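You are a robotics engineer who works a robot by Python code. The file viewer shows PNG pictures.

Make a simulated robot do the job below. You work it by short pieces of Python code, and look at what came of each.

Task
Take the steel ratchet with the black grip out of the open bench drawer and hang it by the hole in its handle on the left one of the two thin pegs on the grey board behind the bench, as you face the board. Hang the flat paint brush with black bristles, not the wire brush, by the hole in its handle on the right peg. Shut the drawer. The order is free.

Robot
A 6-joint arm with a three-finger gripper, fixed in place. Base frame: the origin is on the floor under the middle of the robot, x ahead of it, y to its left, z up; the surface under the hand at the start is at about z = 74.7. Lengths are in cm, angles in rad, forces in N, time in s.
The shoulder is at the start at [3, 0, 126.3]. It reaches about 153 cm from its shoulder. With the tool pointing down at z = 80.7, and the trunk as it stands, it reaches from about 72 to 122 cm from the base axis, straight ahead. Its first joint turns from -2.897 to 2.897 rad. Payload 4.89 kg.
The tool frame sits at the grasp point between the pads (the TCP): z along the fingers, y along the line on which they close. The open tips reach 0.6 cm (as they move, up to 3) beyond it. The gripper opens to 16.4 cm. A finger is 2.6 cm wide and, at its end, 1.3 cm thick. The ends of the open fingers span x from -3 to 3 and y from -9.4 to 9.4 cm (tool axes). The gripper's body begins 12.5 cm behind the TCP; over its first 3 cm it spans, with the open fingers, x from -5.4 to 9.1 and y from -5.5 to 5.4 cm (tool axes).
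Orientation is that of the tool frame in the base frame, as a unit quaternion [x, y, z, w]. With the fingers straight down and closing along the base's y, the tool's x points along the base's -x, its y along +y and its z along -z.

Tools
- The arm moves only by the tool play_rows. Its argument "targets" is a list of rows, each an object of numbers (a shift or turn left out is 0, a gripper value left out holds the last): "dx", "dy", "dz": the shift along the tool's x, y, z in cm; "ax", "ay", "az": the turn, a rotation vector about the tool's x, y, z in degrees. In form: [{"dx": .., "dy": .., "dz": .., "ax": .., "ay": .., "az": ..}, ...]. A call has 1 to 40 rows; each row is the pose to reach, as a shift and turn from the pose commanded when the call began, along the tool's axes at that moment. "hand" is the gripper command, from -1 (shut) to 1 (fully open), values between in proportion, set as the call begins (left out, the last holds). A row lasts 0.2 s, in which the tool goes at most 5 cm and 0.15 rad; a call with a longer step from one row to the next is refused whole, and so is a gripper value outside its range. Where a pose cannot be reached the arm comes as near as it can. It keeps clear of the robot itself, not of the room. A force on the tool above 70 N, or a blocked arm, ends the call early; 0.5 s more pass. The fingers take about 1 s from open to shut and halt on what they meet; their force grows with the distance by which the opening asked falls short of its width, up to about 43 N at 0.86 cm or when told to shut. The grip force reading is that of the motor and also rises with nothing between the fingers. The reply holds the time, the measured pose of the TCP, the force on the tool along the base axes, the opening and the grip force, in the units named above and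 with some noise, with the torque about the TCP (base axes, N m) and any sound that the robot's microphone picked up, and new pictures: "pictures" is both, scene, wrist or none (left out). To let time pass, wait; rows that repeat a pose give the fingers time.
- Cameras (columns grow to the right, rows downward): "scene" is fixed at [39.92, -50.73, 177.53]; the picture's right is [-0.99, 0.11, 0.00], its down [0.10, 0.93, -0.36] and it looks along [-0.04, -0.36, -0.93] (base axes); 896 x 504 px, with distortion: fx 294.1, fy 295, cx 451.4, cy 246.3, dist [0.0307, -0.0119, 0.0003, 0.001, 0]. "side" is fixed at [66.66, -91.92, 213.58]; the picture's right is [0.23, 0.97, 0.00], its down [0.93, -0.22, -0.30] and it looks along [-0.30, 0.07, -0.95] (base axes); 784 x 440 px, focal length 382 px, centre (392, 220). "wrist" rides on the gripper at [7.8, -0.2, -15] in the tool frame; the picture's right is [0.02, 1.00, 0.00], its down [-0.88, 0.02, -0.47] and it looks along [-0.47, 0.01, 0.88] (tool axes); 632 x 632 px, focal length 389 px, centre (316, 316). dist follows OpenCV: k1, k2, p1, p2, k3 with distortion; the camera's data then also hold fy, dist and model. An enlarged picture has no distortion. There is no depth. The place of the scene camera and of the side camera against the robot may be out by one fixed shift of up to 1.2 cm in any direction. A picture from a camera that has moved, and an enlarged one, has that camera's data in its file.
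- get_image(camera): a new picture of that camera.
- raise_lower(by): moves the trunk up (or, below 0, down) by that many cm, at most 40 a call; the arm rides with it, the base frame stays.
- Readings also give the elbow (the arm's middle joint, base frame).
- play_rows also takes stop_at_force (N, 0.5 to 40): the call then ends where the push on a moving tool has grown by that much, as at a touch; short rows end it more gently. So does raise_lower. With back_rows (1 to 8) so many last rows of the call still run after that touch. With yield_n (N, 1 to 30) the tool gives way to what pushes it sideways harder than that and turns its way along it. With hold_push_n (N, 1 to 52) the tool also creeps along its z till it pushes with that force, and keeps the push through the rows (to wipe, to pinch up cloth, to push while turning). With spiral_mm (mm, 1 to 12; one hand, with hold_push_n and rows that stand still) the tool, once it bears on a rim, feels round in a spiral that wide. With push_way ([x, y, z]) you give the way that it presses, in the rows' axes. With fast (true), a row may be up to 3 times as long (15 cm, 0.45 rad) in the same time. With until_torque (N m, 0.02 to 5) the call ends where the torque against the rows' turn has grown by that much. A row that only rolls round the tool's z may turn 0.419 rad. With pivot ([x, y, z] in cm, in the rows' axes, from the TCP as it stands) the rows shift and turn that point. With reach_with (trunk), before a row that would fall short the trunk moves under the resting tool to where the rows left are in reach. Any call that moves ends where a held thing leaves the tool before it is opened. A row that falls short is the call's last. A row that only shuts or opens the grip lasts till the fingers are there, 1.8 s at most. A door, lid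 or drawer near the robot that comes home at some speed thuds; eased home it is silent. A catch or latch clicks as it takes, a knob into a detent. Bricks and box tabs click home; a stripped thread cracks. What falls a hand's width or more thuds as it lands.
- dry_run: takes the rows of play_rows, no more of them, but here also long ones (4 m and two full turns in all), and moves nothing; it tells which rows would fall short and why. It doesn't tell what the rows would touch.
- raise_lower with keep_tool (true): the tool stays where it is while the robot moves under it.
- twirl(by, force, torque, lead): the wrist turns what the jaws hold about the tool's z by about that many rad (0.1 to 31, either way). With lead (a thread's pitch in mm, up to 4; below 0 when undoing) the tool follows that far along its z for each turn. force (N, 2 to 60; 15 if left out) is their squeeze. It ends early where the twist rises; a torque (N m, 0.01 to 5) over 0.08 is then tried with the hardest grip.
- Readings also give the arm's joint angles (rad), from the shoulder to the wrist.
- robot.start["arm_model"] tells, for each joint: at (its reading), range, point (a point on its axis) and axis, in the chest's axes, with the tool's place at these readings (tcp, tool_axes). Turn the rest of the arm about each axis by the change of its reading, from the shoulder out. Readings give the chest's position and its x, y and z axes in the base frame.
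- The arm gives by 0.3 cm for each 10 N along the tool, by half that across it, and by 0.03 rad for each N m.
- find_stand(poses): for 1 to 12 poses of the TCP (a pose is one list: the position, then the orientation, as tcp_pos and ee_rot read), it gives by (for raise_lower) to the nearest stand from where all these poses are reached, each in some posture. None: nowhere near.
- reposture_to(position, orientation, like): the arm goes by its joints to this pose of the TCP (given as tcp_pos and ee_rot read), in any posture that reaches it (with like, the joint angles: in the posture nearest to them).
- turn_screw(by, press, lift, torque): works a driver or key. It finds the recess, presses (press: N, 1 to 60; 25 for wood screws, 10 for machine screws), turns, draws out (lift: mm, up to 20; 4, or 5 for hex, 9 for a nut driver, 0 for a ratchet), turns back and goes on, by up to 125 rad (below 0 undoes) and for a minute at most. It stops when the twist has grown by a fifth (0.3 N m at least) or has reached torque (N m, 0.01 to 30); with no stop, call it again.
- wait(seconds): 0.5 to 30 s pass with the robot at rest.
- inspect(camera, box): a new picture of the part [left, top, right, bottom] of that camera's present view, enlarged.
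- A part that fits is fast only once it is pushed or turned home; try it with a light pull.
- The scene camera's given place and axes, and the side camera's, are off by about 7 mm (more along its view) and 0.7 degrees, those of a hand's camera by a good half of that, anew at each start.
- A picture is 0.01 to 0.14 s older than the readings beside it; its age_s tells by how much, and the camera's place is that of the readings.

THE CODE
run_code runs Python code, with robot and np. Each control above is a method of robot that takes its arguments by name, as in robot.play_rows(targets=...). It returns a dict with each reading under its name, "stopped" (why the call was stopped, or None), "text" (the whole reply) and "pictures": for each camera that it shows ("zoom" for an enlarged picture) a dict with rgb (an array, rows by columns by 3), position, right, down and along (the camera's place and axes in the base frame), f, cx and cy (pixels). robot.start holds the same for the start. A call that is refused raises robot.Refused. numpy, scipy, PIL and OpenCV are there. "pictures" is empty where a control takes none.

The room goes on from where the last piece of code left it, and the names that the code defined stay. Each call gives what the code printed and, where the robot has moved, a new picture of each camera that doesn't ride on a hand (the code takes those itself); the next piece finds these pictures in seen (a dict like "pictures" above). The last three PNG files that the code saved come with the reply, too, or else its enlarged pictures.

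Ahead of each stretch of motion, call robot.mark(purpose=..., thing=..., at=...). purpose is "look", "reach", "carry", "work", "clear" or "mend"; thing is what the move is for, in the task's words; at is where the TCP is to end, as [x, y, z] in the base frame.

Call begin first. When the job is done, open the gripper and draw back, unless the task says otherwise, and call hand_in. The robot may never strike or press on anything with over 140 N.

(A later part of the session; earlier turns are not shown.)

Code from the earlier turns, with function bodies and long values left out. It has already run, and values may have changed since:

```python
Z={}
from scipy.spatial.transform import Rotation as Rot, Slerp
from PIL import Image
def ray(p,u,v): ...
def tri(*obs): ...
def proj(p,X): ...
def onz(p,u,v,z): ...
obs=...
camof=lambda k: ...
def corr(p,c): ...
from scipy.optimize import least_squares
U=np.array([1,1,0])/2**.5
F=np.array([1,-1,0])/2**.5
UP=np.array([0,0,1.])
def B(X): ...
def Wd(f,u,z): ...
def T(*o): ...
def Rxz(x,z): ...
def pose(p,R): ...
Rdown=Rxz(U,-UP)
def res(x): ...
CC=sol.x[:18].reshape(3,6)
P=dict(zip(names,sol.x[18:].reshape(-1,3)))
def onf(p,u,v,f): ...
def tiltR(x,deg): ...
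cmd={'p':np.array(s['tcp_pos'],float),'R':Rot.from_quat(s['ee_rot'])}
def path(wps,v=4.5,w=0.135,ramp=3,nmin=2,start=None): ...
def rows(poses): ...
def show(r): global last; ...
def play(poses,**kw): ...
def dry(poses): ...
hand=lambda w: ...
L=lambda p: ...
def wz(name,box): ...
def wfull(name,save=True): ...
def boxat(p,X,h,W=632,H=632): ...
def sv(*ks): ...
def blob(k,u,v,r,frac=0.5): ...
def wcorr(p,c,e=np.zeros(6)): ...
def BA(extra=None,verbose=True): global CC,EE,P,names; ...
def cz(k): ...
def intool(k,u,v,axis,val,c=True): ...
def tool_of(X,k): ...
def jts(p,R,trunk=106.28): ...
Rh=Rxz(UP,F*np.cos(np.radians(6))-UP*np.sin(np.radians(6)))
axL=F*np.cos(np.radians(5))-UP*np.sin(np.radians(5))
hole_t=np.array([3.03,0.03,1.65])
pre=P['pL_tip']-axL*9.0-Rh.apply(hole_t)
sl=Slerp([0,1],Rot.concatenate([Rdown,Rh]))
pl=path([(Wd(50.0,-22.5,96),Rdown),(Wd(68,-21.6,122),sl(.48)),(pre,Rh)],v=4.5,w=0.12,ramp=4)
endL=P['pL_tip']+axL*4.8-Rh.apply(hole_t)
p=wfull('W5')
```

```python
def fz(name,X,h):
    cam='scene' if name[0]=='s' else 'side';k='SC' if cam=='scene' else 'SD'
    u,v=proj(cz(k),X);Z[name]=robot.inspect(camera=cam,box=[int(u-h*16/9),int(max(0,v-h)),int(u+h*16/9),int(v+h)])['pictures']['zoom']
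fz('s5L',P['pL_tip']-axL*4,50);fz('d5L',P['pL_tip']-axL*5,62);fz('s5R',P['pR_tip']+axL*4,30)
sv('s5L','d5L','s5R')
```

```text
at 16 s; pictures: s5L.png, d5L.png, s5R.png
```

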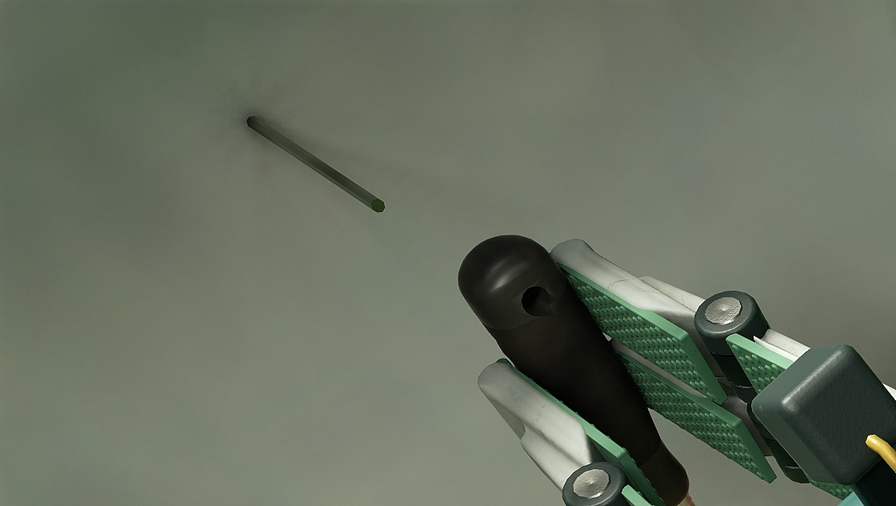

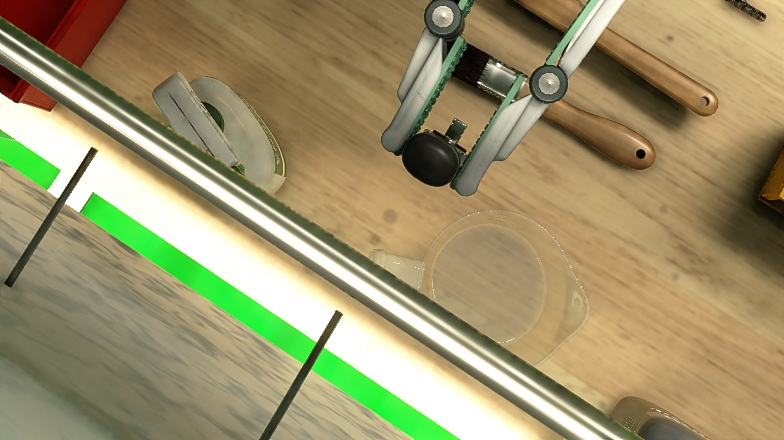

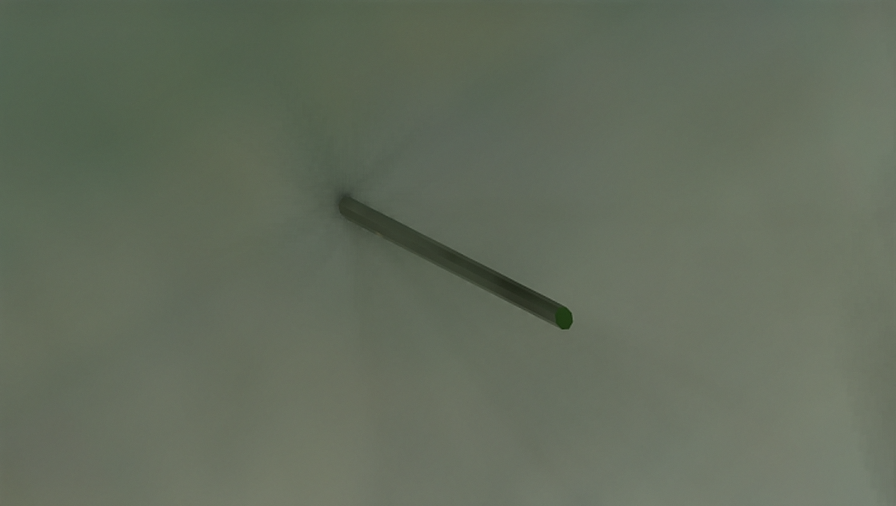

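```python
obs['pL_root']+=[('w5p',297,217),('s5L',251.5,121.5)]
obs['pL_tip']+=[('s5L',378.5,205.5),('d5L',338.5,312.5)]
obs['pR_root']+=[('w5q',198,311),('s5R',346,206),('d5L',9,284)]
obs['pR_tip']+=[('w5q',468,422),('s5R',563.5,318),('d5L',93.5,149)]
obs['held_hole']=[('w5p',290.5,488),('s5L',535.5,300.5)]
obs['capA']=[('W5',423,291),('s5L',723,310),('d5L',443,16.5)]
obs['capB']=[('W5',202,340.5),('s5L',591,483),('d5L',549,83)]
obs['oilcap']=[('W5',30,481),('W0',207,534),('SC',230.5,266)]
def ex(D,C):
    return list(((D['pL_tip']-D['pL_root'])-(D['pR_tip']-D['pR_root']))/.03)+[(tool_of(D['held_hole'],'W5')[2]-tool_of(D['r_hole'],'W3')[2])/.06]
BA(ex)
print({k:np.r_[v[:3],np.degrees(v[3:])] for k,v in EE.items()})
for n in('held_hole','pL_tip','pL_root','capA','capB'):print(n,tool_of(P[n],'W5'))
axL=P['pL_root']-P['pL_tip'];print(np.linalg.norm(axL));axL/=np.linalg.norm(axL);print(B(axL),np.degrees(np.arcsin(axL[2])))
h=tool_of(P['held_hole'],'W5')
print('near rim top/bottom',intool('w5p',292,429,2,h[2]),intool('w5p',290,547,2,h[2]))
for t in(2.0,2.2,2.4):print('far rim bottom',t,intool('w5p',292.5,460,2,h[2]+t))
print('peg dia',36/Z['w5q']['f']*((P['pR_tip']-Z['w5q']['position'])@Z['w5q']['along']))
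```

```text
[[ 0.115 -0.336  0.339 -0.05   0.097  0.141]
 [-0.085 -0.56  -0.928 -0.04   0.047  0.059]
 [-0.274  0.222  0.746 -0.148  0.284  0.123]] 18.787351741075778
r_hole [ 49.925 -19.271  76.953] [0.1 0.7 0.4 0.7 0.5 0.3]
r_sq [ 49.919 -36.365  77.85 ] [1.  0.7 0.1 0.2]
b_hole [97.347 -6.022 91.296] [0.4 0.1 0.4 0.6]
w_hole [90.939 -3.733 93.934] [0.8 0.5 0.2 0.6]
bolt [ 81.09  -17.949  90.741] [2.7 0.8 1. ]
pR_root [125.802 -35.001 140.007] [0.5 0.7 1.3 1.1 0.5]
pR_tip [118.09  -35.055 140.745] [1.5 0.4 1.4 0.4 0.8]
pL_root [125.792 -20.02  140.006] [0.4 0.5 0.5 0.5]
pL_tip [118.068 -20.074 140.714] [1.6 0.7 0.1 0.8]
bench_corner [ 60.262 -69.836  89.852] [0.2 0.2 0.1]
drawer_c1 [ 35.855 -59.699  85.607] [0.3 0.3]
drawer_c2 [35.755  3.675 85.602] [0.5 0.5 0.3]
drawer_c2i [37.263  3.84  85.263] [0.6 0.7 0.5]
gauge_knob [ 68.061 -26.221  92.003] [0.5 0.6 0.7]
gauge_scr [ 65.511 -23.081  91.429] [0.3 0.2]
stain1 [ 44.028 -48.058  74.681] [0.3 0.3 0.2 0.6]
stain2 [ 39.596 -56.258  74.689] [0.6 0.6 1.2]
scaleT [ 68.473 -63.527  91.881] [0.4 0.3 0.2]
stain3 [ 59.385 -25.894  74.68 ] [0.3 0.3]
stain4 [ 46.621 -14.264  74.677] [0.6 0.5 0.9 0.1 0.6]
stain5 [ 59.342 -13.875  74.823] [0. 0.]
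held_hole [108.38  -20.011 142.567] [0.1 0.2]
capA [103.148 -23.196 142.973] [0.3 0.2 0.2]
capB [102.964 -16.813 141.272] [0.8 0.6 0.3]
oilcap [117.092   7.998 112.083] [0.4 0.7 0.7]
{(np.float64(14.39), np.float64(-55.3), np.float64(149.98)): array([ 0.003, -0.005,  0.005, -0.002, -0.022, -0.046]), (np.float64(14.44), np.float64(-55.23), np.float64(130.08)): array([ 0.   ,  0.011, -0.007,  0.009,  0.013,  0.053]), (np.float64(19.44), np.float64(-51.4), np.float64(90.23)): array([ 0.014,  0.053, -0.01 ,  0.021, -0.015, -0.01 ]), (np.float64(19.61), np.float64(-51.15), np.float64(78.01)): array([-0.02 , -0.077,  0.007, -0.006,  0.004,  0.005]), (np.float64(61.61), np.float64(-89.7), np.float64(139.47)): array([ 0.001,  0.001,  0.005,  0.002, -0.002,  0.   ])}
held_hole [3.22  0.148 1.072]
pL_tip [ 2.346  0.159 10.897]
pL_root [ 2.416  0.066 18.652]
capA [ 3.095  3.359 -4.159]
capB [ 1.394 -3.026 -4.204]
7.755985879253274
[ 0.996  0.007 -0.091] -5.233845023684121
near rim top/bottom [3.67  0.15  1.072] [2.762 0.146 1.072]
far rim bottom 2.0 [2.893 0.144 3.072]
far rim bottom 2.2 [2.838 0.142 3.272]
far rim bottom 2.4 [2.784 0.141 3.472]
peg dia 0.4484142103666705
at 16 s; pictures: none, as the robot has not moved
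```

```python
hole_t=np.array([3.26,0.147,2.17]);hax=np.array([0.036,0,1.]);hax/=np.linalg.norm(hax)
axL=F*np.cos(np.radians(5.2))-UP*np.sin(np.radians(5.2))+U*0.003;axL/=np.linalg.norm(axL)
Rh=Rxz(UP,axL)*Rxz([1,0,0],hax).inv()
def want(p,R):
    """commanded pose that gives the measured pose (p,R), with the present following error"""
    ep=np.array(last['tcp_pos'])-cmd['p'];eR=cmd['R'].inv()*Rot.from_quat(last['ee_rot'])
    return p-ep,R*eR.inv()
tp=P['pL_tip']-axL*(1.1+0.7)-Rh.apply(hole_t)
pl=path([want(tp,Rh)],v=2,ramp=3)
r=play(pl)
p=wfull('W6',False);wz('w6p',[256,160,376,280])
fz('s6L',P['pL_tip'],42);fz('d6L',P['pL_tip'],40);sv('w6p','s6L','d6L')
print('tip rel hole',tool_of(P['pL_tip'],'W6')-hole_t,'root',tool_of(P['pL_root'],'W6')-hole_t)
```

```text
time_s: 18.2
tcp_pos: [66.39, -94.43, 137.83]
ee_rot: [0.696, -0.285, 0.611, 0.249]
ft_force: [-1.0, -0.4, -2.4]
moment: [0.02, 0.05, -0.02]
gripper_width: 2.93
gripper_force: 43.4
joint angles: [1.051, 0.414, 0.0, 1.923, 1.121, 0.304, 2.005]
elbow: [14.82, -20.58, 160.59]
joints allow a turn about the tool's z of: [1.047, -4.887]
trunk travel left (down, up): [-11.0, 28.0]
chest position: [-0.04, 0.02, 106.27]
chest axes: [[1.0, 0.0, 0.0], [0.0, 1.0, 0.0001], [0.0, -0.0001, 1.0]]
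B meas [113.717 -19.827 137.83 ] B cmd [113.806 -20.029 137.705] rot err deg(tool) [ 0.089  0.033 -0.039]
tip rel hole [0.166 0.136 1.766] root [0.47  0.158 9.516]
at 18 s; pictures: scene, side, w6p.png, s6L.png, d6L.png
```

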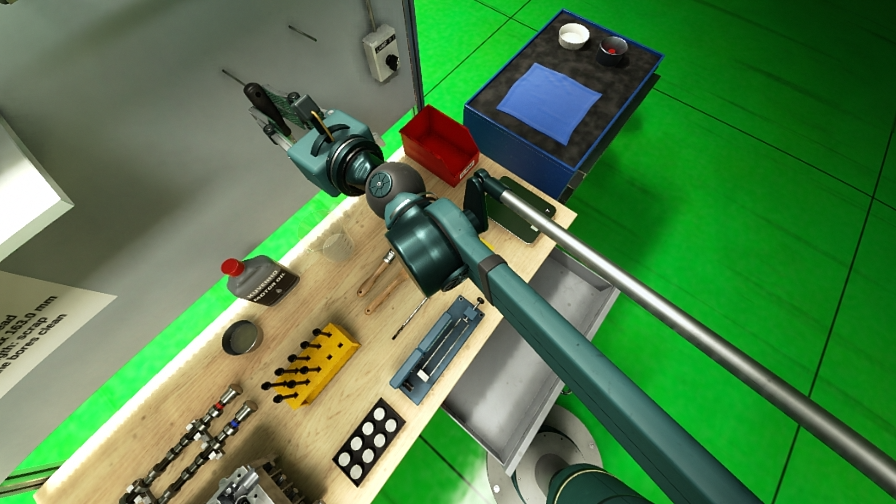

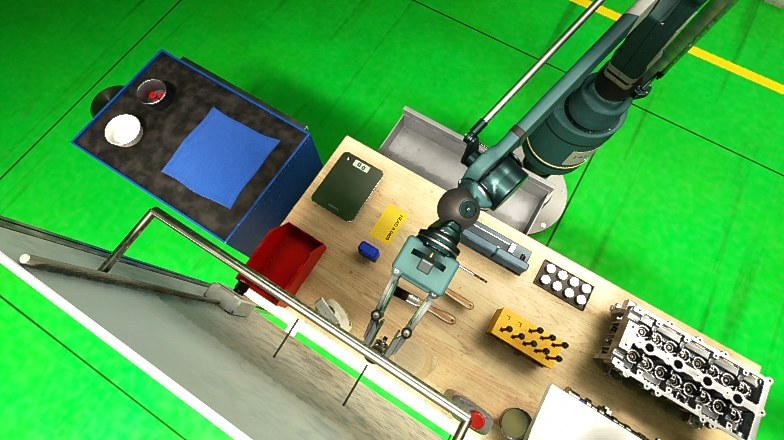

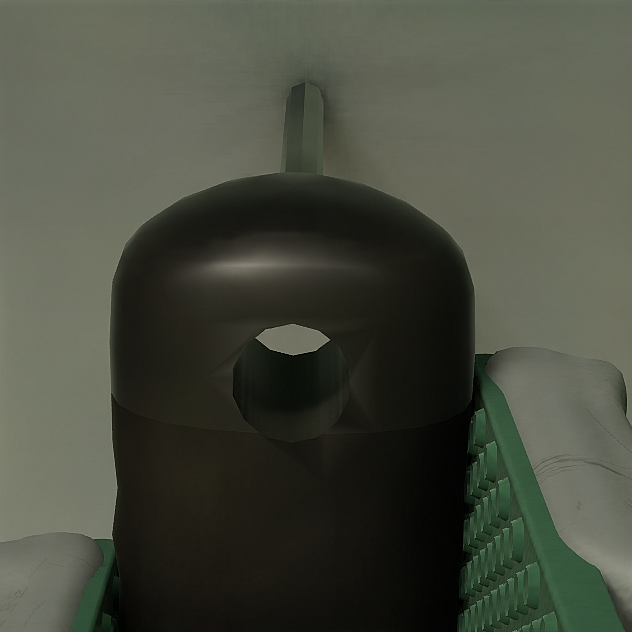

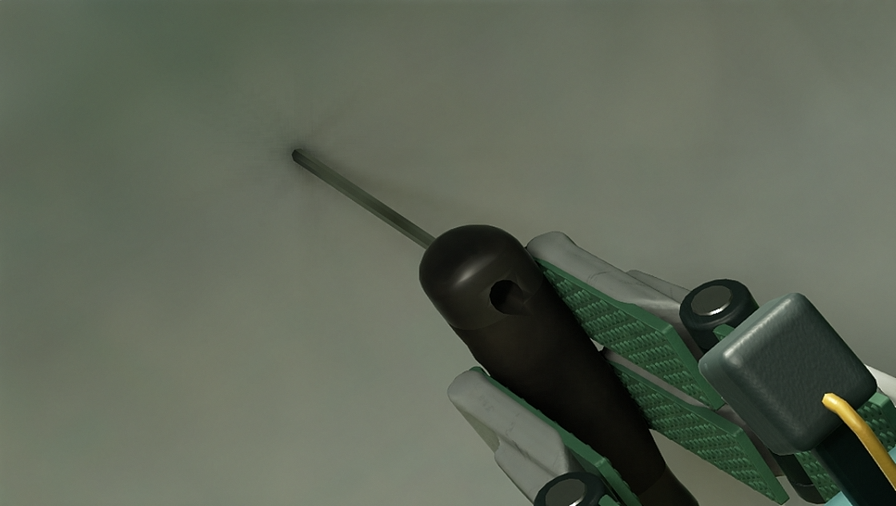

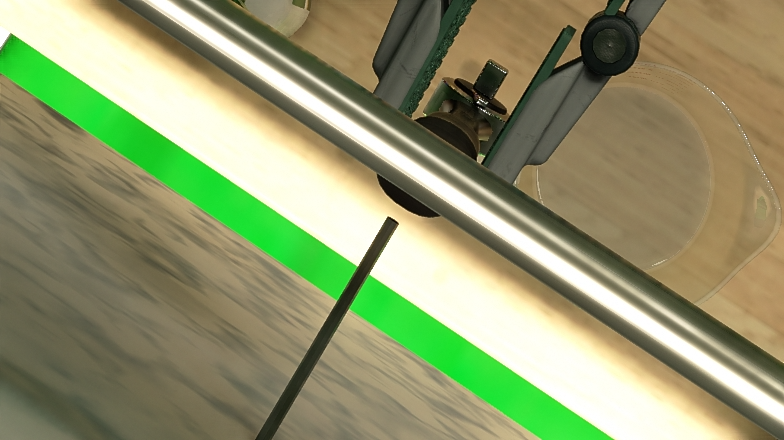

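```python
print('root pred',proj(cz('w6p'),P['pL_root']),'seen 305,98')
zr=tool_of(P['pL_root'],'W6')[2];print('root seen rel hole',intool('w6p',305.5,98.5,2,zr)-hole_t)
R6=Rot.from_quat(last['ee_rot']);Hn=np.array(last['tcp_pos'])+R6.apply([3.22,.148,1.072])
print('hole pred scene',proj(cz('s6L'),Hn),'seen 506,296; peg line at the near rim',proj(cz('s6L'),P['pL_tip']-axL*2.87))
print('capB pred',proj(cz('d6L'),np.array(last['tcp_pos'])+R6.apply([1.394,-3.026,-4.204])),'seen 609.5,45')
p=Z['W6'];wz('w6q',boxat(p,P['pR_tip']+axL*3,60));print(proj(cz('w6q'),P['pR_tip']),proj(cz('w6q'),P['pR_root']));sv('w6q')
```

```text
root pred [297.259  86.138] seen 305,98
root seen rel hole [0.329 0.258 9.516]
hole pred scene [507.425 300.951] seen 506,296; peg line at the near rim [508.637 295.58 ]
capB pred [612.767  44.941] seen 609.5,45
[647.662 391.372] [190.05  216.127]
at 18 s; pictures: w6q.png
```

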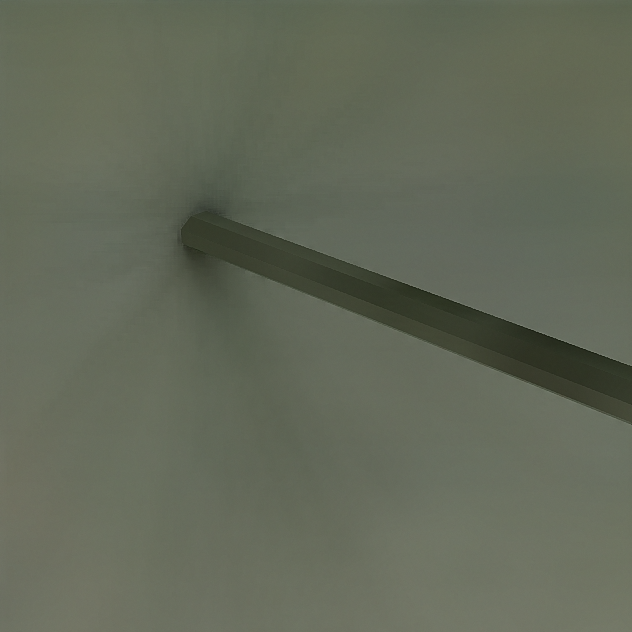

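```python
TP={n:tool_of(P[n],'W5') for n in('held_hole','capA','capB')}
def posefit(k0,wobs,fobs):
    t0=Z[k0]['tcp'];R0=Rot.from_quat(Z[k0]['q'])
    def f(e):
        r=list(e[:3]/.1)+list(e[3:]/.004)
        for n,k,u,v in wobs: r+=list((proj(wcorr(Z[k],CC[2],e),P[n])-[u+.5,v+.5])/2.)
        for X,k,u,v in fobs: r+=list((proj(cz(k),t0+e[:3]+(Rot.from_rotvec(e[3:])*R0).apply(X))-[u+.5,v+.5])/1.)
        return np.array(r)
    so=least_squares(f,np.zeros(6),x_scale='jac');e=so.x;print('pose err',B(e[:3]),np.degrees(B(e[3:])),np.round(so.fun[6:],1))
    return t0+e[:3],Rot.from_rotvec(e[3:])*R0
t6,R6=posefit('W6',[('pL_root','w6p',305.5,98.5),('pR_root','w6q',199,231)],[(TP['held_hole'],'s6L',506,296),(TP['capA'],'s6L',711,300),(TP['capB'],'s6L',565,493),(TP['capB'],'d6L',609.5,45)])
for n in('pL_tip','pL_root'):
    d=R6.inv().apply(P[n]-t6)-hole_t;print(n,d,d-hax*(d@hax))
```

```text
pose err [ 0.076 -0.018  0.076] [ 0.05  -0.257  0.427] [-1.6 -0.1 -0.  -0.5 -2.   0.7 -0.3 -1.4  1.1  1.3  0.9 -0.2]
pL_tip [0.063 0.147 1.714] [ 0.002  0.147 -0.   ]
pL_root [0.333 0.227 9.465] [-0.008  0.227  0.   ]
at 18 s; pictures: none, as the robot has not moved
```

```python
yv=R6.apply([0,1,0]);av=R6.apply(hax);p0=cmd['p'].copy()
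ts=[0.15,0.35,0.6,0.9,1.25,1.65]+list(np.arange(2.1,6.3,0.45))+[6.5,6.7]
pl=[(p0+av*t+yv*(0.15*min(1,t/0.35)+0.008*t),cmd['R']) for t in ts]
r=play(pl,stop_at_force=7)
p=wfull('W7');wz('w7p',[256,190,376,310]);fz('s7L',P['pL_tip'],42);sv('w7p','s7L')
```

```text
time_s: 22.3
tcp_pos: [71.01, -99.44, 137.27]
ee_rot: [0.696, -0.285, 0.611, 0.249]
ft_force: [0.2, -0.7, -1.5]
moment: [0.05, 0.01, 0.04]
gripper_width: 2.93
gripper_force: 42.4
joint angles: [1.033, 0.522, 0.0, 1.878, 1.094, 0.288, 2.033]
elbow: [18.02, -25.25, 157.55]
joints allow a turn about the tool's z of: [0.873, -5.061]
trunk travel left (down, up): [-11.0, 28.0]
chest position: [-0.04, 0.03, 106.27]
chest axes: [[1.0, 0.0, 0.0], [0.0, 1.0, 0.0], [0.0, 0.0, 1.0]]
B meas [120.526 -20.103 137.27 ] B cmd [120.481 -20.117 137.101] rot err deg(tool) [ 0.089  0.033 -0.039]
at 22 s; pictures: scene, side, W7.png, w7p.png, s7L.png
```

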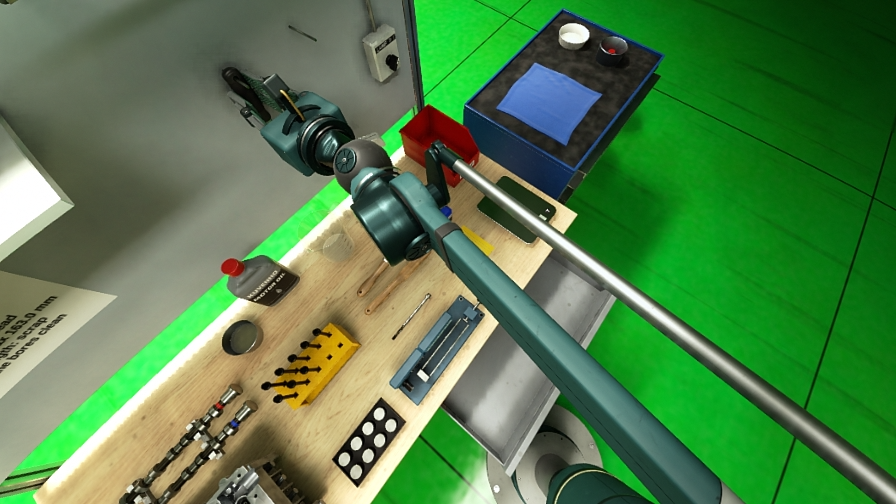

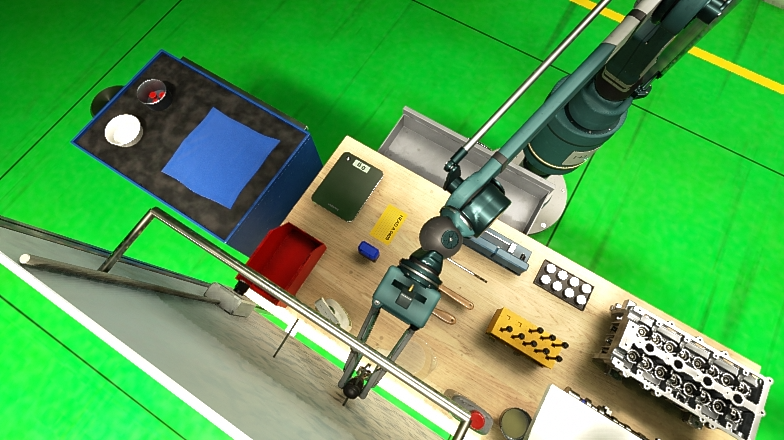

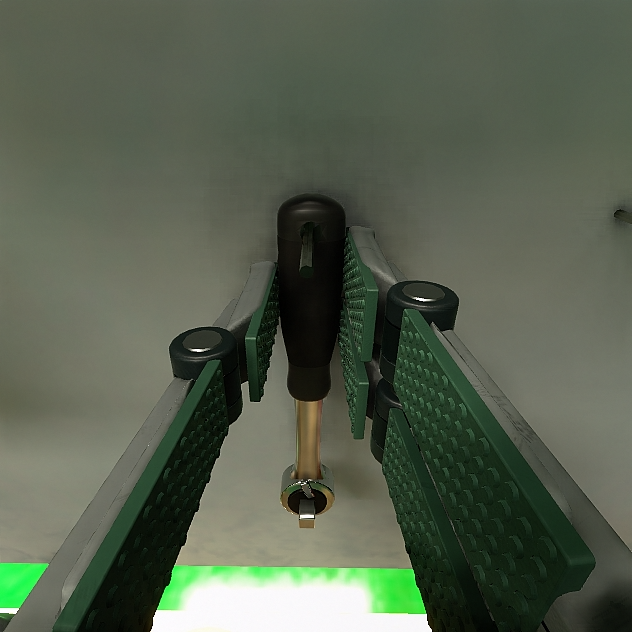

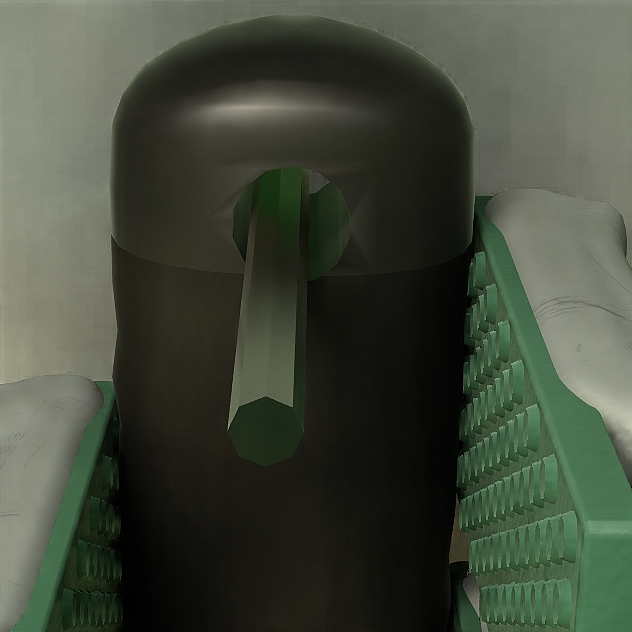

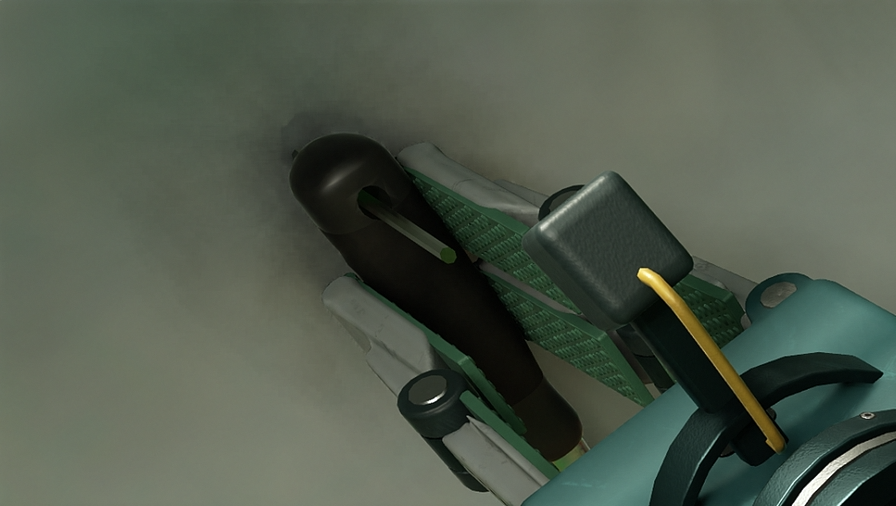

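```python
zt=tool_of(P['pL_tip'],'W7')[2];d=intool('w7p',265.5,431,2,zt)-hole_t;d=d-hax*(d@hax);print(zt,d)
obs['pL_tip']+=[('w7p',265.5,431),('s7L',448,256)]
gap=float(np.clip(0.22-d[0],0.05,0.35))
r=play([(cmd['p']+cmd['R'].apply([-gap,-0.08,0]),cmd['R'])])
bx=U*np.cos(np.radians(5))-F*np.sin(np.radians(5));Rb=Rxz(bx,-UP)
robot.mark(purpose='clear',thing='steel ratchet on the left peg',at=L(cmd['p']-axL*10))
r=play([(cmd['p'],cmd['R'])],hand=hand(5.4))
wfull('W8');fz('s8L',P['pL_tip']-UP*5,60);sv('s8L')
```

```text
-2.885060569835398 [ 0.1   -0.078 -0.004]
time_s: 22.7
tcp_pos: [71.0, -99.43, 137.23]
ee_rot: [0.695, -0.286, 0.611, 0.25]
ft_force: [-0.7, 0.2, -1.4]
moment: [0.0, 0.03, -0.02]
gripper_width: 2.93
gripper_force: 42.9
joint angles: [1.031, 0.52, 0.0, 1.88, 1.094, 0.286, 2.033]
elbow: [17.85, -25.16, 157.51]
joints allow a turn about the tool's z of: [0.873, -5.061]
trunk travel left (down, up): [-11.0, 28.0]
chest position: [-0.03, 0.03, 106.27]
chest axes: [[1.0, 0.0, -0.0001], [0.0, 1.0, 0.0], [0.0001, 0.0, 1.0]]
B meas [120.512 -20.103 137.23 ] B cmd [120.465 -20.037 136.983] rot err deg(tool) [-0.089  0.107  0.004]
time_s: 23.7
tcp_pos: [71.0, -99.43, 137.22]
ee_rot: [0.696, -0.285, 0.611, 0.249]
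ft_force: [-0.4, 0.3, 0.8]
mean force: [0.0, -0.15, -1.17]
moment: [0.01, 0.02, -0.03]
gripper_width: 5.31
gripper_force: 0.1
joint angles: [1.031, 0.522, 0.0, 1.88, 1.093, 0.286, 2.035]
elbow: [17.85, -25.16, 157.51]
joints allow a turn about the tool's z of: [0.873, -5.061]
trunk travel left (down, up): [-11.0, 28.0]
chest position: [-0.04, 0.03, 106.28]
chest axes: [[1.0, 0.0, 0.0], [0.0, 1.0, 0.0], [0.0, 0.0, 1.0]]
B meas [120.512 -20.103 137.22 ] B cmd [120.465 -20.037 136.983] rot err deg(tool) [ 0.089  0.033 -0.039]
at 25 s; pictures: scene, side, W8.png, s8L.png
```

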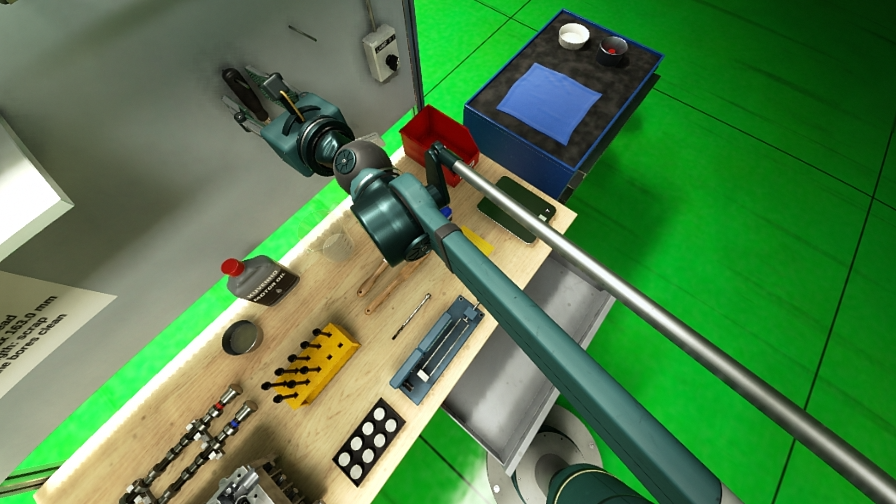

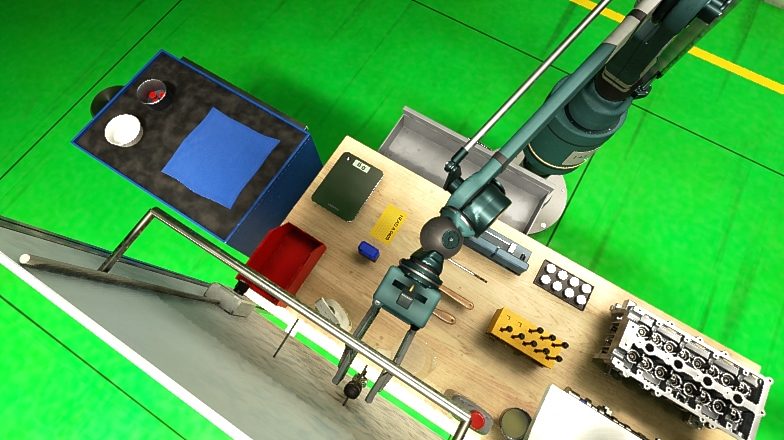

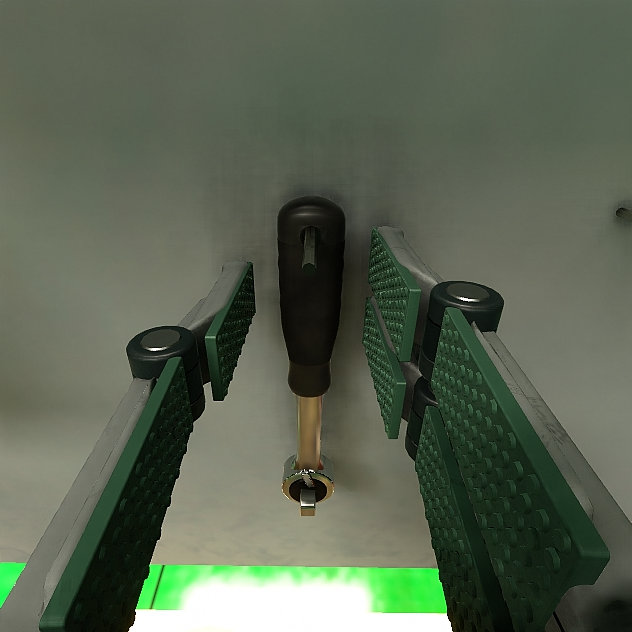

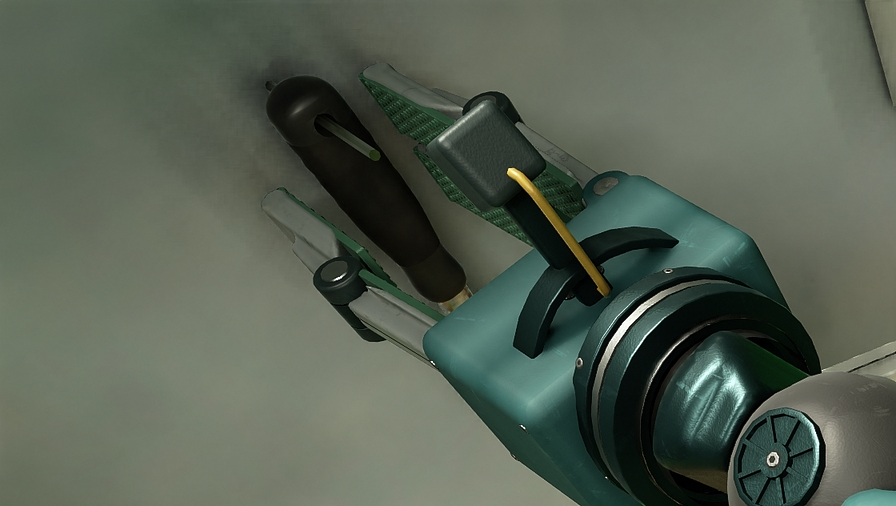

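```python
r=play(path([(cmd['p']-axL*10,cmd['R'])],v=3.5,ramp=2))
wfull('W9',False);wz('w9p',[246,130,386,270])
robot.mark(purpose='reach',thing='flat paint brush with black bristles',at=L(Wd(97.95,-13,93)))
sl=Slerp([0,1],Rot.concatenate([cmd['R'],Rb]))
pl=path([(Wd(101,-16.5,126),sl(.52)),(Wd(97.95,-13,104),Rb)],v=4.5,w=0.12,ramp=3)
for p,R in pl[::2]: print(B(p),jts(p,R))
d=dry(pl)
if 'every row' in d['text']:
    r=play(pl)
    p=wfull('W10');wz('w10b',boxat(p,Wd(98,-14,91),155));sv('w10b')
```

```text
time_s: 26.5
tcp_pos: [63.97, -92.3, 138.27]
ee_rot: [0.695, -0.285, 0.611, 0.249]
ft_force: [-1.1, -0.9, 0.3]
moment: [0.02, 0.0, 0.03]
gripper_width: 5.31
gripper_force: 0.0
joint angles: [1.061, 0.363, 0.0, 1.939, 1.136, 0.312, 1.99]
elbow: [13.13, -18.53, 161.78]
joints allow a turn about the tool's z of: [1.047, -4.887]
trunk travel left (down, up): [-11.0, 28.0]
chest position: [-0.04, 0.02, 106.27]
chest axes: [[1.0, 0.0, 0.0], [0.0, 1.0, 0.0001], [0.0, -0.0001, 1.0]]
B meas [110.5   -20.032 138.27 ] B cmd [110.506 -20.067 137.889] rot err deg(tool) [ 0.061  0.103 -0.006]
[110.168 -19.975 137.731] [ 1.068  1.117  0.339  1.988 81.913 35.779]
[108.518 -19.511 136.773] [ 1.092  1.048  0.464  1.954 81.405 37.129]
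[106.073 -18.76  134.708] [ 1.122  0.945  0.652  1.885 81.405 38.978]
[103.938 -17.998 132.1  ] [ 1.137  0.837  0.821  1.811 82.275 40.376]
[102.196 -17.227 129.075] [ 1.136  0.719  0.971  1.737 83.872 41.235]
[100.927 -16.445 125.759] [ 1.119  0.593  1.105  1.664 86.092 41.477]
[ 99.915 -15.652 121.817] [ 1.091  0.461  1.227  1.591 88.593 40.58 ]
[ 99.022 -14.849 117.039] [ 1.052  0.323  1.339  1.516 91.134 38.171]
[ 98.345 -14.034 111.573] [ 1.006  0.182  1.446  1.437 93.717 34.276]
[ 98.006 -13.312 106.343] [ 0.962  0.055  1.534  1.362 96.016 29.698]
[ 97.95 -13.   104.  ] [ 0.942 -0.     1.571  1.327 97.014 27.42 ]
21 rows: every row is in reach
time_s: 31.4
tcp_pos: [60.13, -78.43, 104.15]
ee_rot: [0.907, 0.422, 0.001, 0.0]
ft_force: [0.2, -0.3, -0.5]
moment: [0.02, 0.01, 0.0]
gripper_width: 5.31
gripper_force: 0.0
joint angles: [0.942, 0.651, 0.0, 1.937, 0.003, 1.569, 1.328]
elbow: [23.98, -29.02, 153.61]
joints allow a turn about the tool's z of: [1.571, -4.189]
trunk travel left (down, up): [-11.0, 28.0]
chest position: [-0.03, 0.02, 106.27]
chest axes: [[1.0, 0.0001, -0.0001], [-0.0001, 1.0, 0.0001], [0.0001, -0.0001, 1.0]]
B meas [ 97.977 -12.94  104.15 ] B cmd [ 97.95 -13.   104.  ] rot err deg(tool) [-0.048  0.104  0.098]
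at 31 s; pictures: scene, side, W10.png, w10b.png
```

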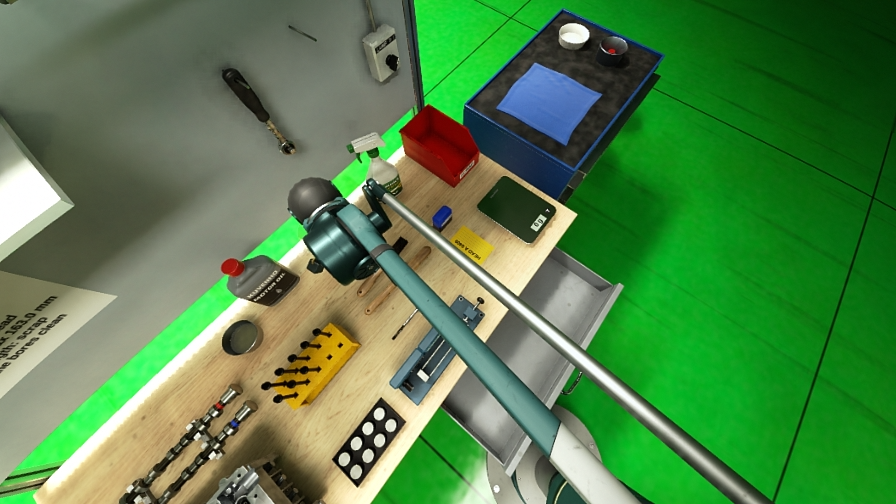

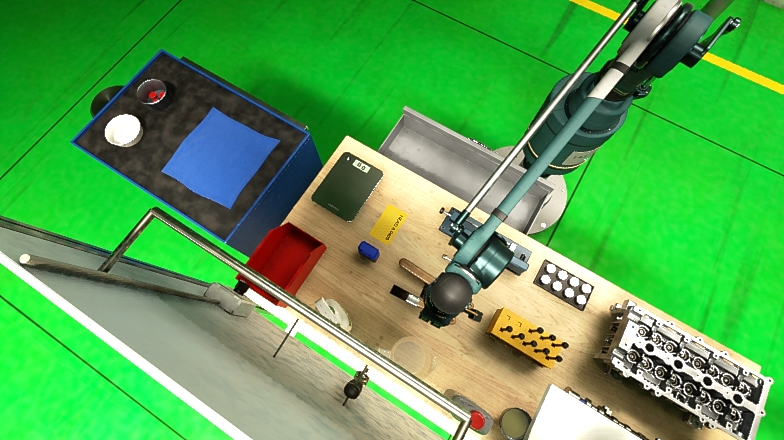

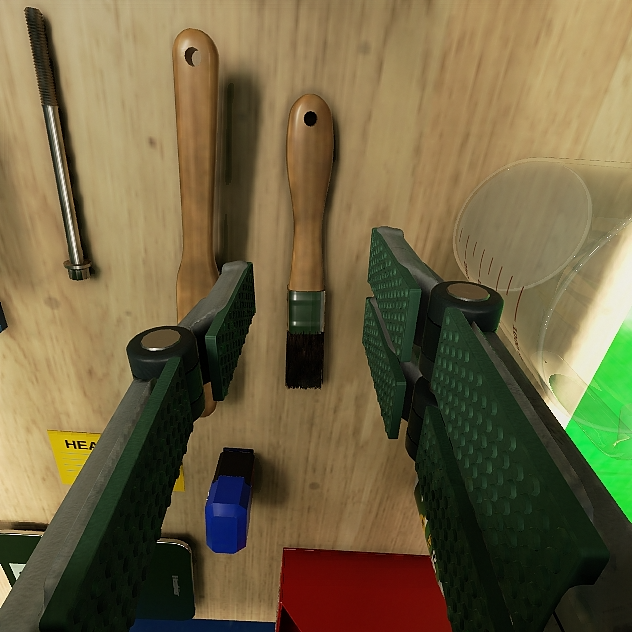

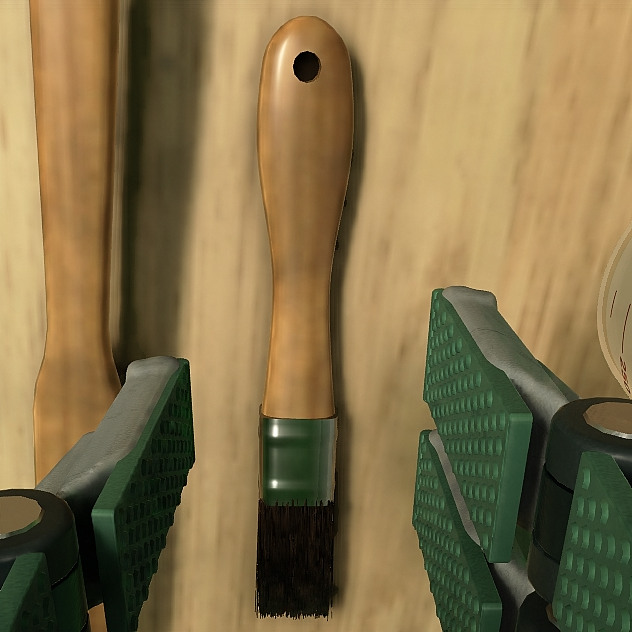

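```python
obs['b_hole']+=[('w10b',306.5,66.5)];obs['w_hole']+=[('W10',191.5,56.5)]
obs['knot']=[blob('W10',152,142,9)[0],blob('sb',461,421,10)[0],blob('db',549,196,10)[0],blob('wb',541,318,11)[0],blob('w1b',558,297,11)[0]]
obs['pL_root']+=[('w6p',305.5,98.5)];obs['pR_root']+=[('w6q',199,231)]
BA(ex,verbose=False)
for n in('b_hole','w_hole','knot','bench_corner','pR_tip','pR_root','pL_tip','stain1'):print(n,B(P[n]))
for v,a,b in [(66,262,351),(100,259,353),(140,258,353),(180,261,349),(220,267,340),(260,271,333),(300,272,330),(340,270,331),(380,266,333),(405,263,335),(425,260,337),(495,260,335),(605,256,333)]:
    A_,B_=B(onz(cz('w10b'),a+.5,v,90.7)),B(onz(cz('w10b'),b+.5,v,90.7));print(v,(A_+B_)/2,round(np.linalg.norm(B_-A_),2))
for u,v in[(114,100),(111,300),(121,390)]:print('wire edge',B(onz(cz('w10b'),u,v,93.4)))
print('tips@6',intool('w3r',471,143,1,3.02+.15),intool('w3r',143,227,1,-3.02+.15))
print('tips@2.9',intool('w4r',396,140,0,3.0),intool('w4r',222,228,0,1.3),intool('w3r',471,143,0,3),intool('w3r',143,227,0,1.3))
print('caps@2.9',TP,'caps@5.3',intool('W10',461,291.5,0,3.095),intool('W10',160,340,0,1.394),'caps@6',intool('W3',479,292,0,3.095),intool('W3',149,340,0,1.394))
```

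```text
[[ 0.01  -0.411  0.282  0.003  0.065  0.103]
 [-0.322 -0.555 -1.062  0.003  0.002  0.035]
 [-0.297  0.217  0.671 -0.186  0.293  0.138]] 27.32595569620474
b_hole [97.213 -6.074 91.495]
w_hole [90.809 -3.799 94.151]
knot [86.874 -8.593 90.106]
bench_corner [ 60.198 -69.743  89.959]
pR_tip [117.904 -35.107 140.742]
pR_root [125.597 -35.063 139.995]
pL_tip [117.892 -20.159 140.736]
stain1 [ 44.005 -47.973  74.812]
66 [97.202 -6.057 90.7  ] 2.78
100 [97.281 -7.017 90.7  ] 2.99
140 [97.38  -8.192 90.7  ] 3.08
180 [97.483 -9.42  90.7  ] 2.92
220 [ 97.558 -10.708  90.7  ] 2.48
260 [ 97.636 -12.056  90.7  ] 2.15
300 [ 97.735 -13.467  90.7  ] 2.06
340 [ 97.857 -14.946  90.7  ] 2.22
380 [ 97.968 -16.502  90.7  ] 2.5
405 [ 98.044 -17.514  90.7  ] 2.73
425 [ 98.103 -18.348  90.7  ] 2.96
495 [ 98.353 -21.442  90.7  ] 3.02
605 [ 98.735 -26.956  90.7  ] 3.36
wire edge [91.803 -7.45  93.4  ]
wire edge [ 91.618 -13.327  93.4  ]
wire edge [ 91.902 -16.419  93.4  ]
tips@6 [2.55  3.17  3.696] [ 1.567 -2.87   1.439]
tips@2.9 [3.    1.496 2.339] [ 1.3   -1.642  2.317] [3.    2.88  2.022] [ 1.3   -3.003  2.162]
caps@2.9 {'held_hole': array([3.22 , 0.148, 1.072]), 'capA': array([ 3.095,  3.359, -4.159]), 'capB': array([ 1.394, -3.026, -4.204])} caps@5.3 [ 3.095  4.117 -4.573] [ 1.394 -4.378 -4.566] caps@6 [ 3.095  4.578 -4.73 ] [ 1.394 -4.699 -4.682]
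at 31 s; pictures: none, as the robot has not moved
```

```python
im=Image.fromarray(Z['d5L']['rgb'][100:210,365:505]).resize((1120,880),Image.LANCZOS)
from PIL import ImageDraw
dr=ImageDraw.Draw(im);R5=Rot.from_quat(Z['W5']['q']);t5=Z['W5']['tcp']+EE[tuple(Z['W5']['tcp'])][:3]
for z,c in((2.0,'blue'),(2.5,'lime'),(3.0,'red')):
    for x,y0,y1 in((1.2,-1.0,-3.2),(2.9,1.0,3.2)):
        a,b=[(proj(cz('d5L'),t5+R5.apply([x,y,z]))-[365,100])*8 for y in(y0,y1)];dr.line([tuple(a),tuple(b)],fill=c,width=2)
im.save('tips.png')
```

```text
at 31 s; pictures: tips.png
```

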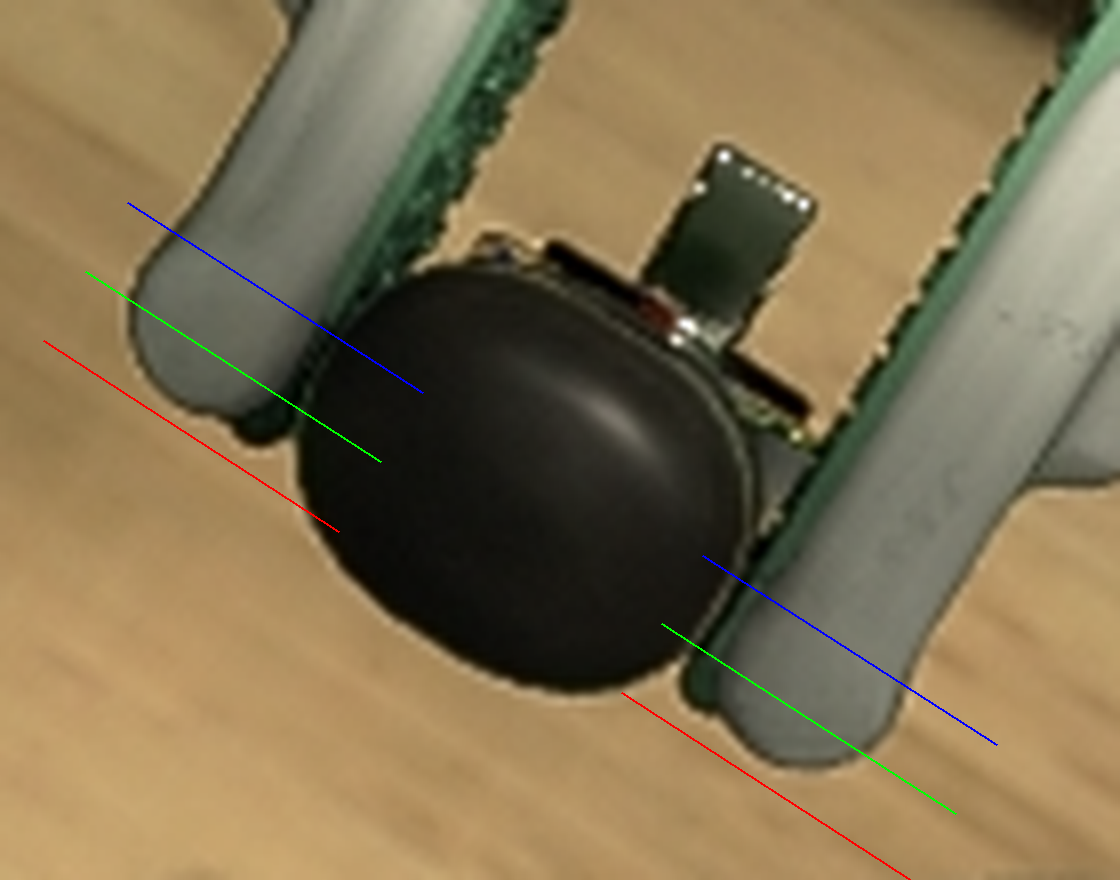

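```python
bx=U*np.cos(np.radians(4.3))-F*np.sin(np.radians(4.3));Rb=Rxz(bx,-UP)
pl=path([(Wd(97.72,-13.65,92.97),Rb)],v=2.3,ramp=3)
r=play(pl)
p=wfull('W11');wz('w11h',[256,70,376,190]);sv('w11h')
```

```text
time_s: 33.4
tcp_pos: [59.46, -78.8, 92.95]
ee_rot: [0.908, 0.418, 0.002, 0.002]
ft_force: [0.1, -1.0, -0.6]
moment: [0.07, -0.04, -0.02]
gripper_width: 5.31
gripper_force: 0.0
joint angles: [0.949, 0.731, 0.0, 2.1, 0.003, 1.566, 1.33]
elbow: [25.96, -32.13, 150.33]
joints allow a turn about the tool's z of: [1.571, -4.189]
trunk travel left (down, up): [-11.0, 28.0]
chest position: [-0.04, 0.02, 106.27]
chest axes: [[1.0, 0.0, 0.0], [0.0, 1.0, 0.0001], [0.0, -0.0001, 1.0]]
B meas [ 97.765 -13.675  92.95 ] B cmd [ 97.72 -13.65  92.97] rot err deg(tool) [-0.304  0.113 -0.138]
at 33 s; pictures: scene, side, W11.png, w11h.png
```

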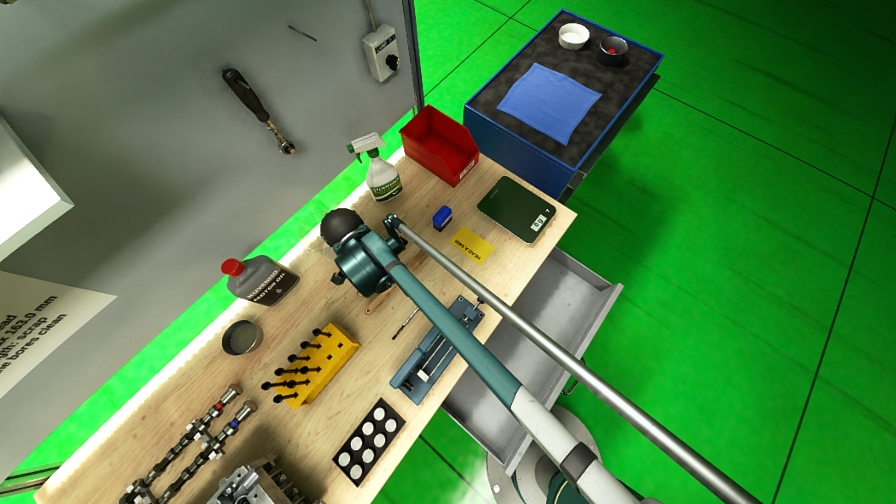

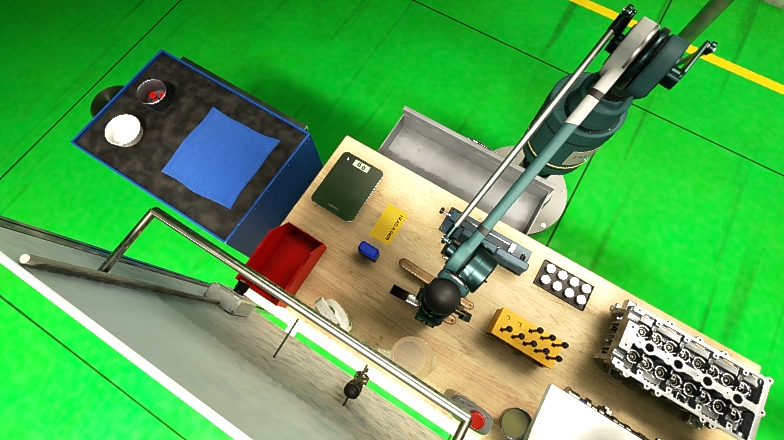

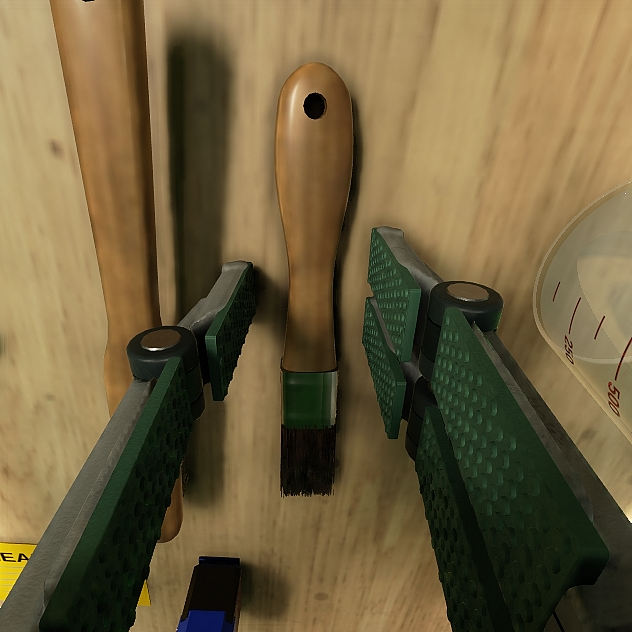

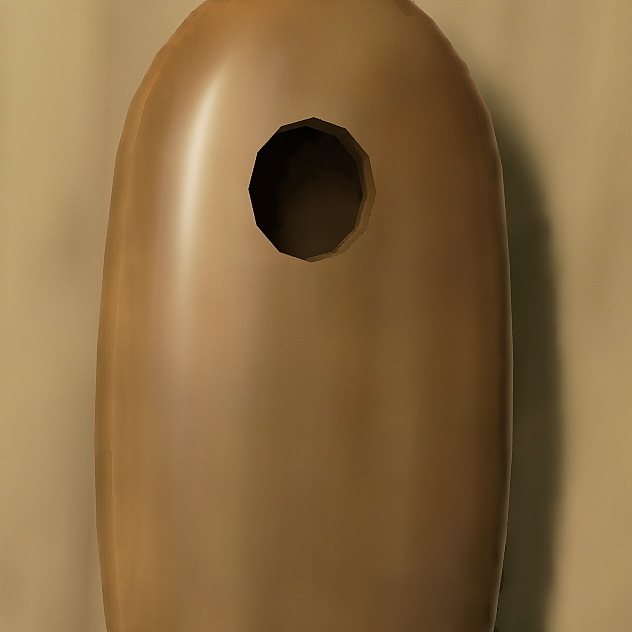

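```python
r=play([(cmd['p'],cmd['R'])],hand=-1)
p=wfull('W12');wz('w12h',[256,70,376,190]);sv('w12h')
obs['b_hole']+=[('w11h',311.5,189)];obs['knot']+=[blob('W11',56,149,12)[0]]
BA(ex,verbose=False);print(tool_of(P['b_hole'],'W11'),tool_of(P['knot'],'W11'))
```

```text
time_s: 34.4
tcp_pos: [59.46, -78.78, 92.97]
ee_rot: [0.908, 0.418, 0.002, 0.002]
ft_force: [-0.8, -0.7, -0.5]
mean force: [0.03, 0.15, -0.18]
moment: [-0.03, 0.02, 0.0]
gripper_width: 2.46
gripper_force: 42.4
joint angles: [0.949, 0.731, 0.0, 2.1, 0.003, 1.567, 1.33]
elbow: [25.96, -32.13, 150.33]
joints allow a turn about the tool's z of: [1.571, -4.189]
trunk travel left (down, up): [-11.0, 28.0]
chest position: [-0.04, 0.03, 106.27]
chest axes: [[1.0, 0.0, 0.0], [0.0, 1.0, 0.0], [0.0, 0.0, 1.0]]
B meas [ 97.75  -13.661  92.97 ] B cmd [ 97.72 -13.65  92.97] rot err deg(tool) [-0.304  0.113 -0.138]
[[-0.06  -0.331  0.25  -0.043  0.043  0.16 ]
 [-0.274 -0.579 -1.01   0.002  0.004  0.082]
 [-0.391  0.202  0.7   -0.167  0.395  0.092]] 30.7872692008184
[7.646 0.056 1.637] [  5.917 -10.473   2.941]
at 34 s; pictures: scene, side, W12.png, w12h.png
```

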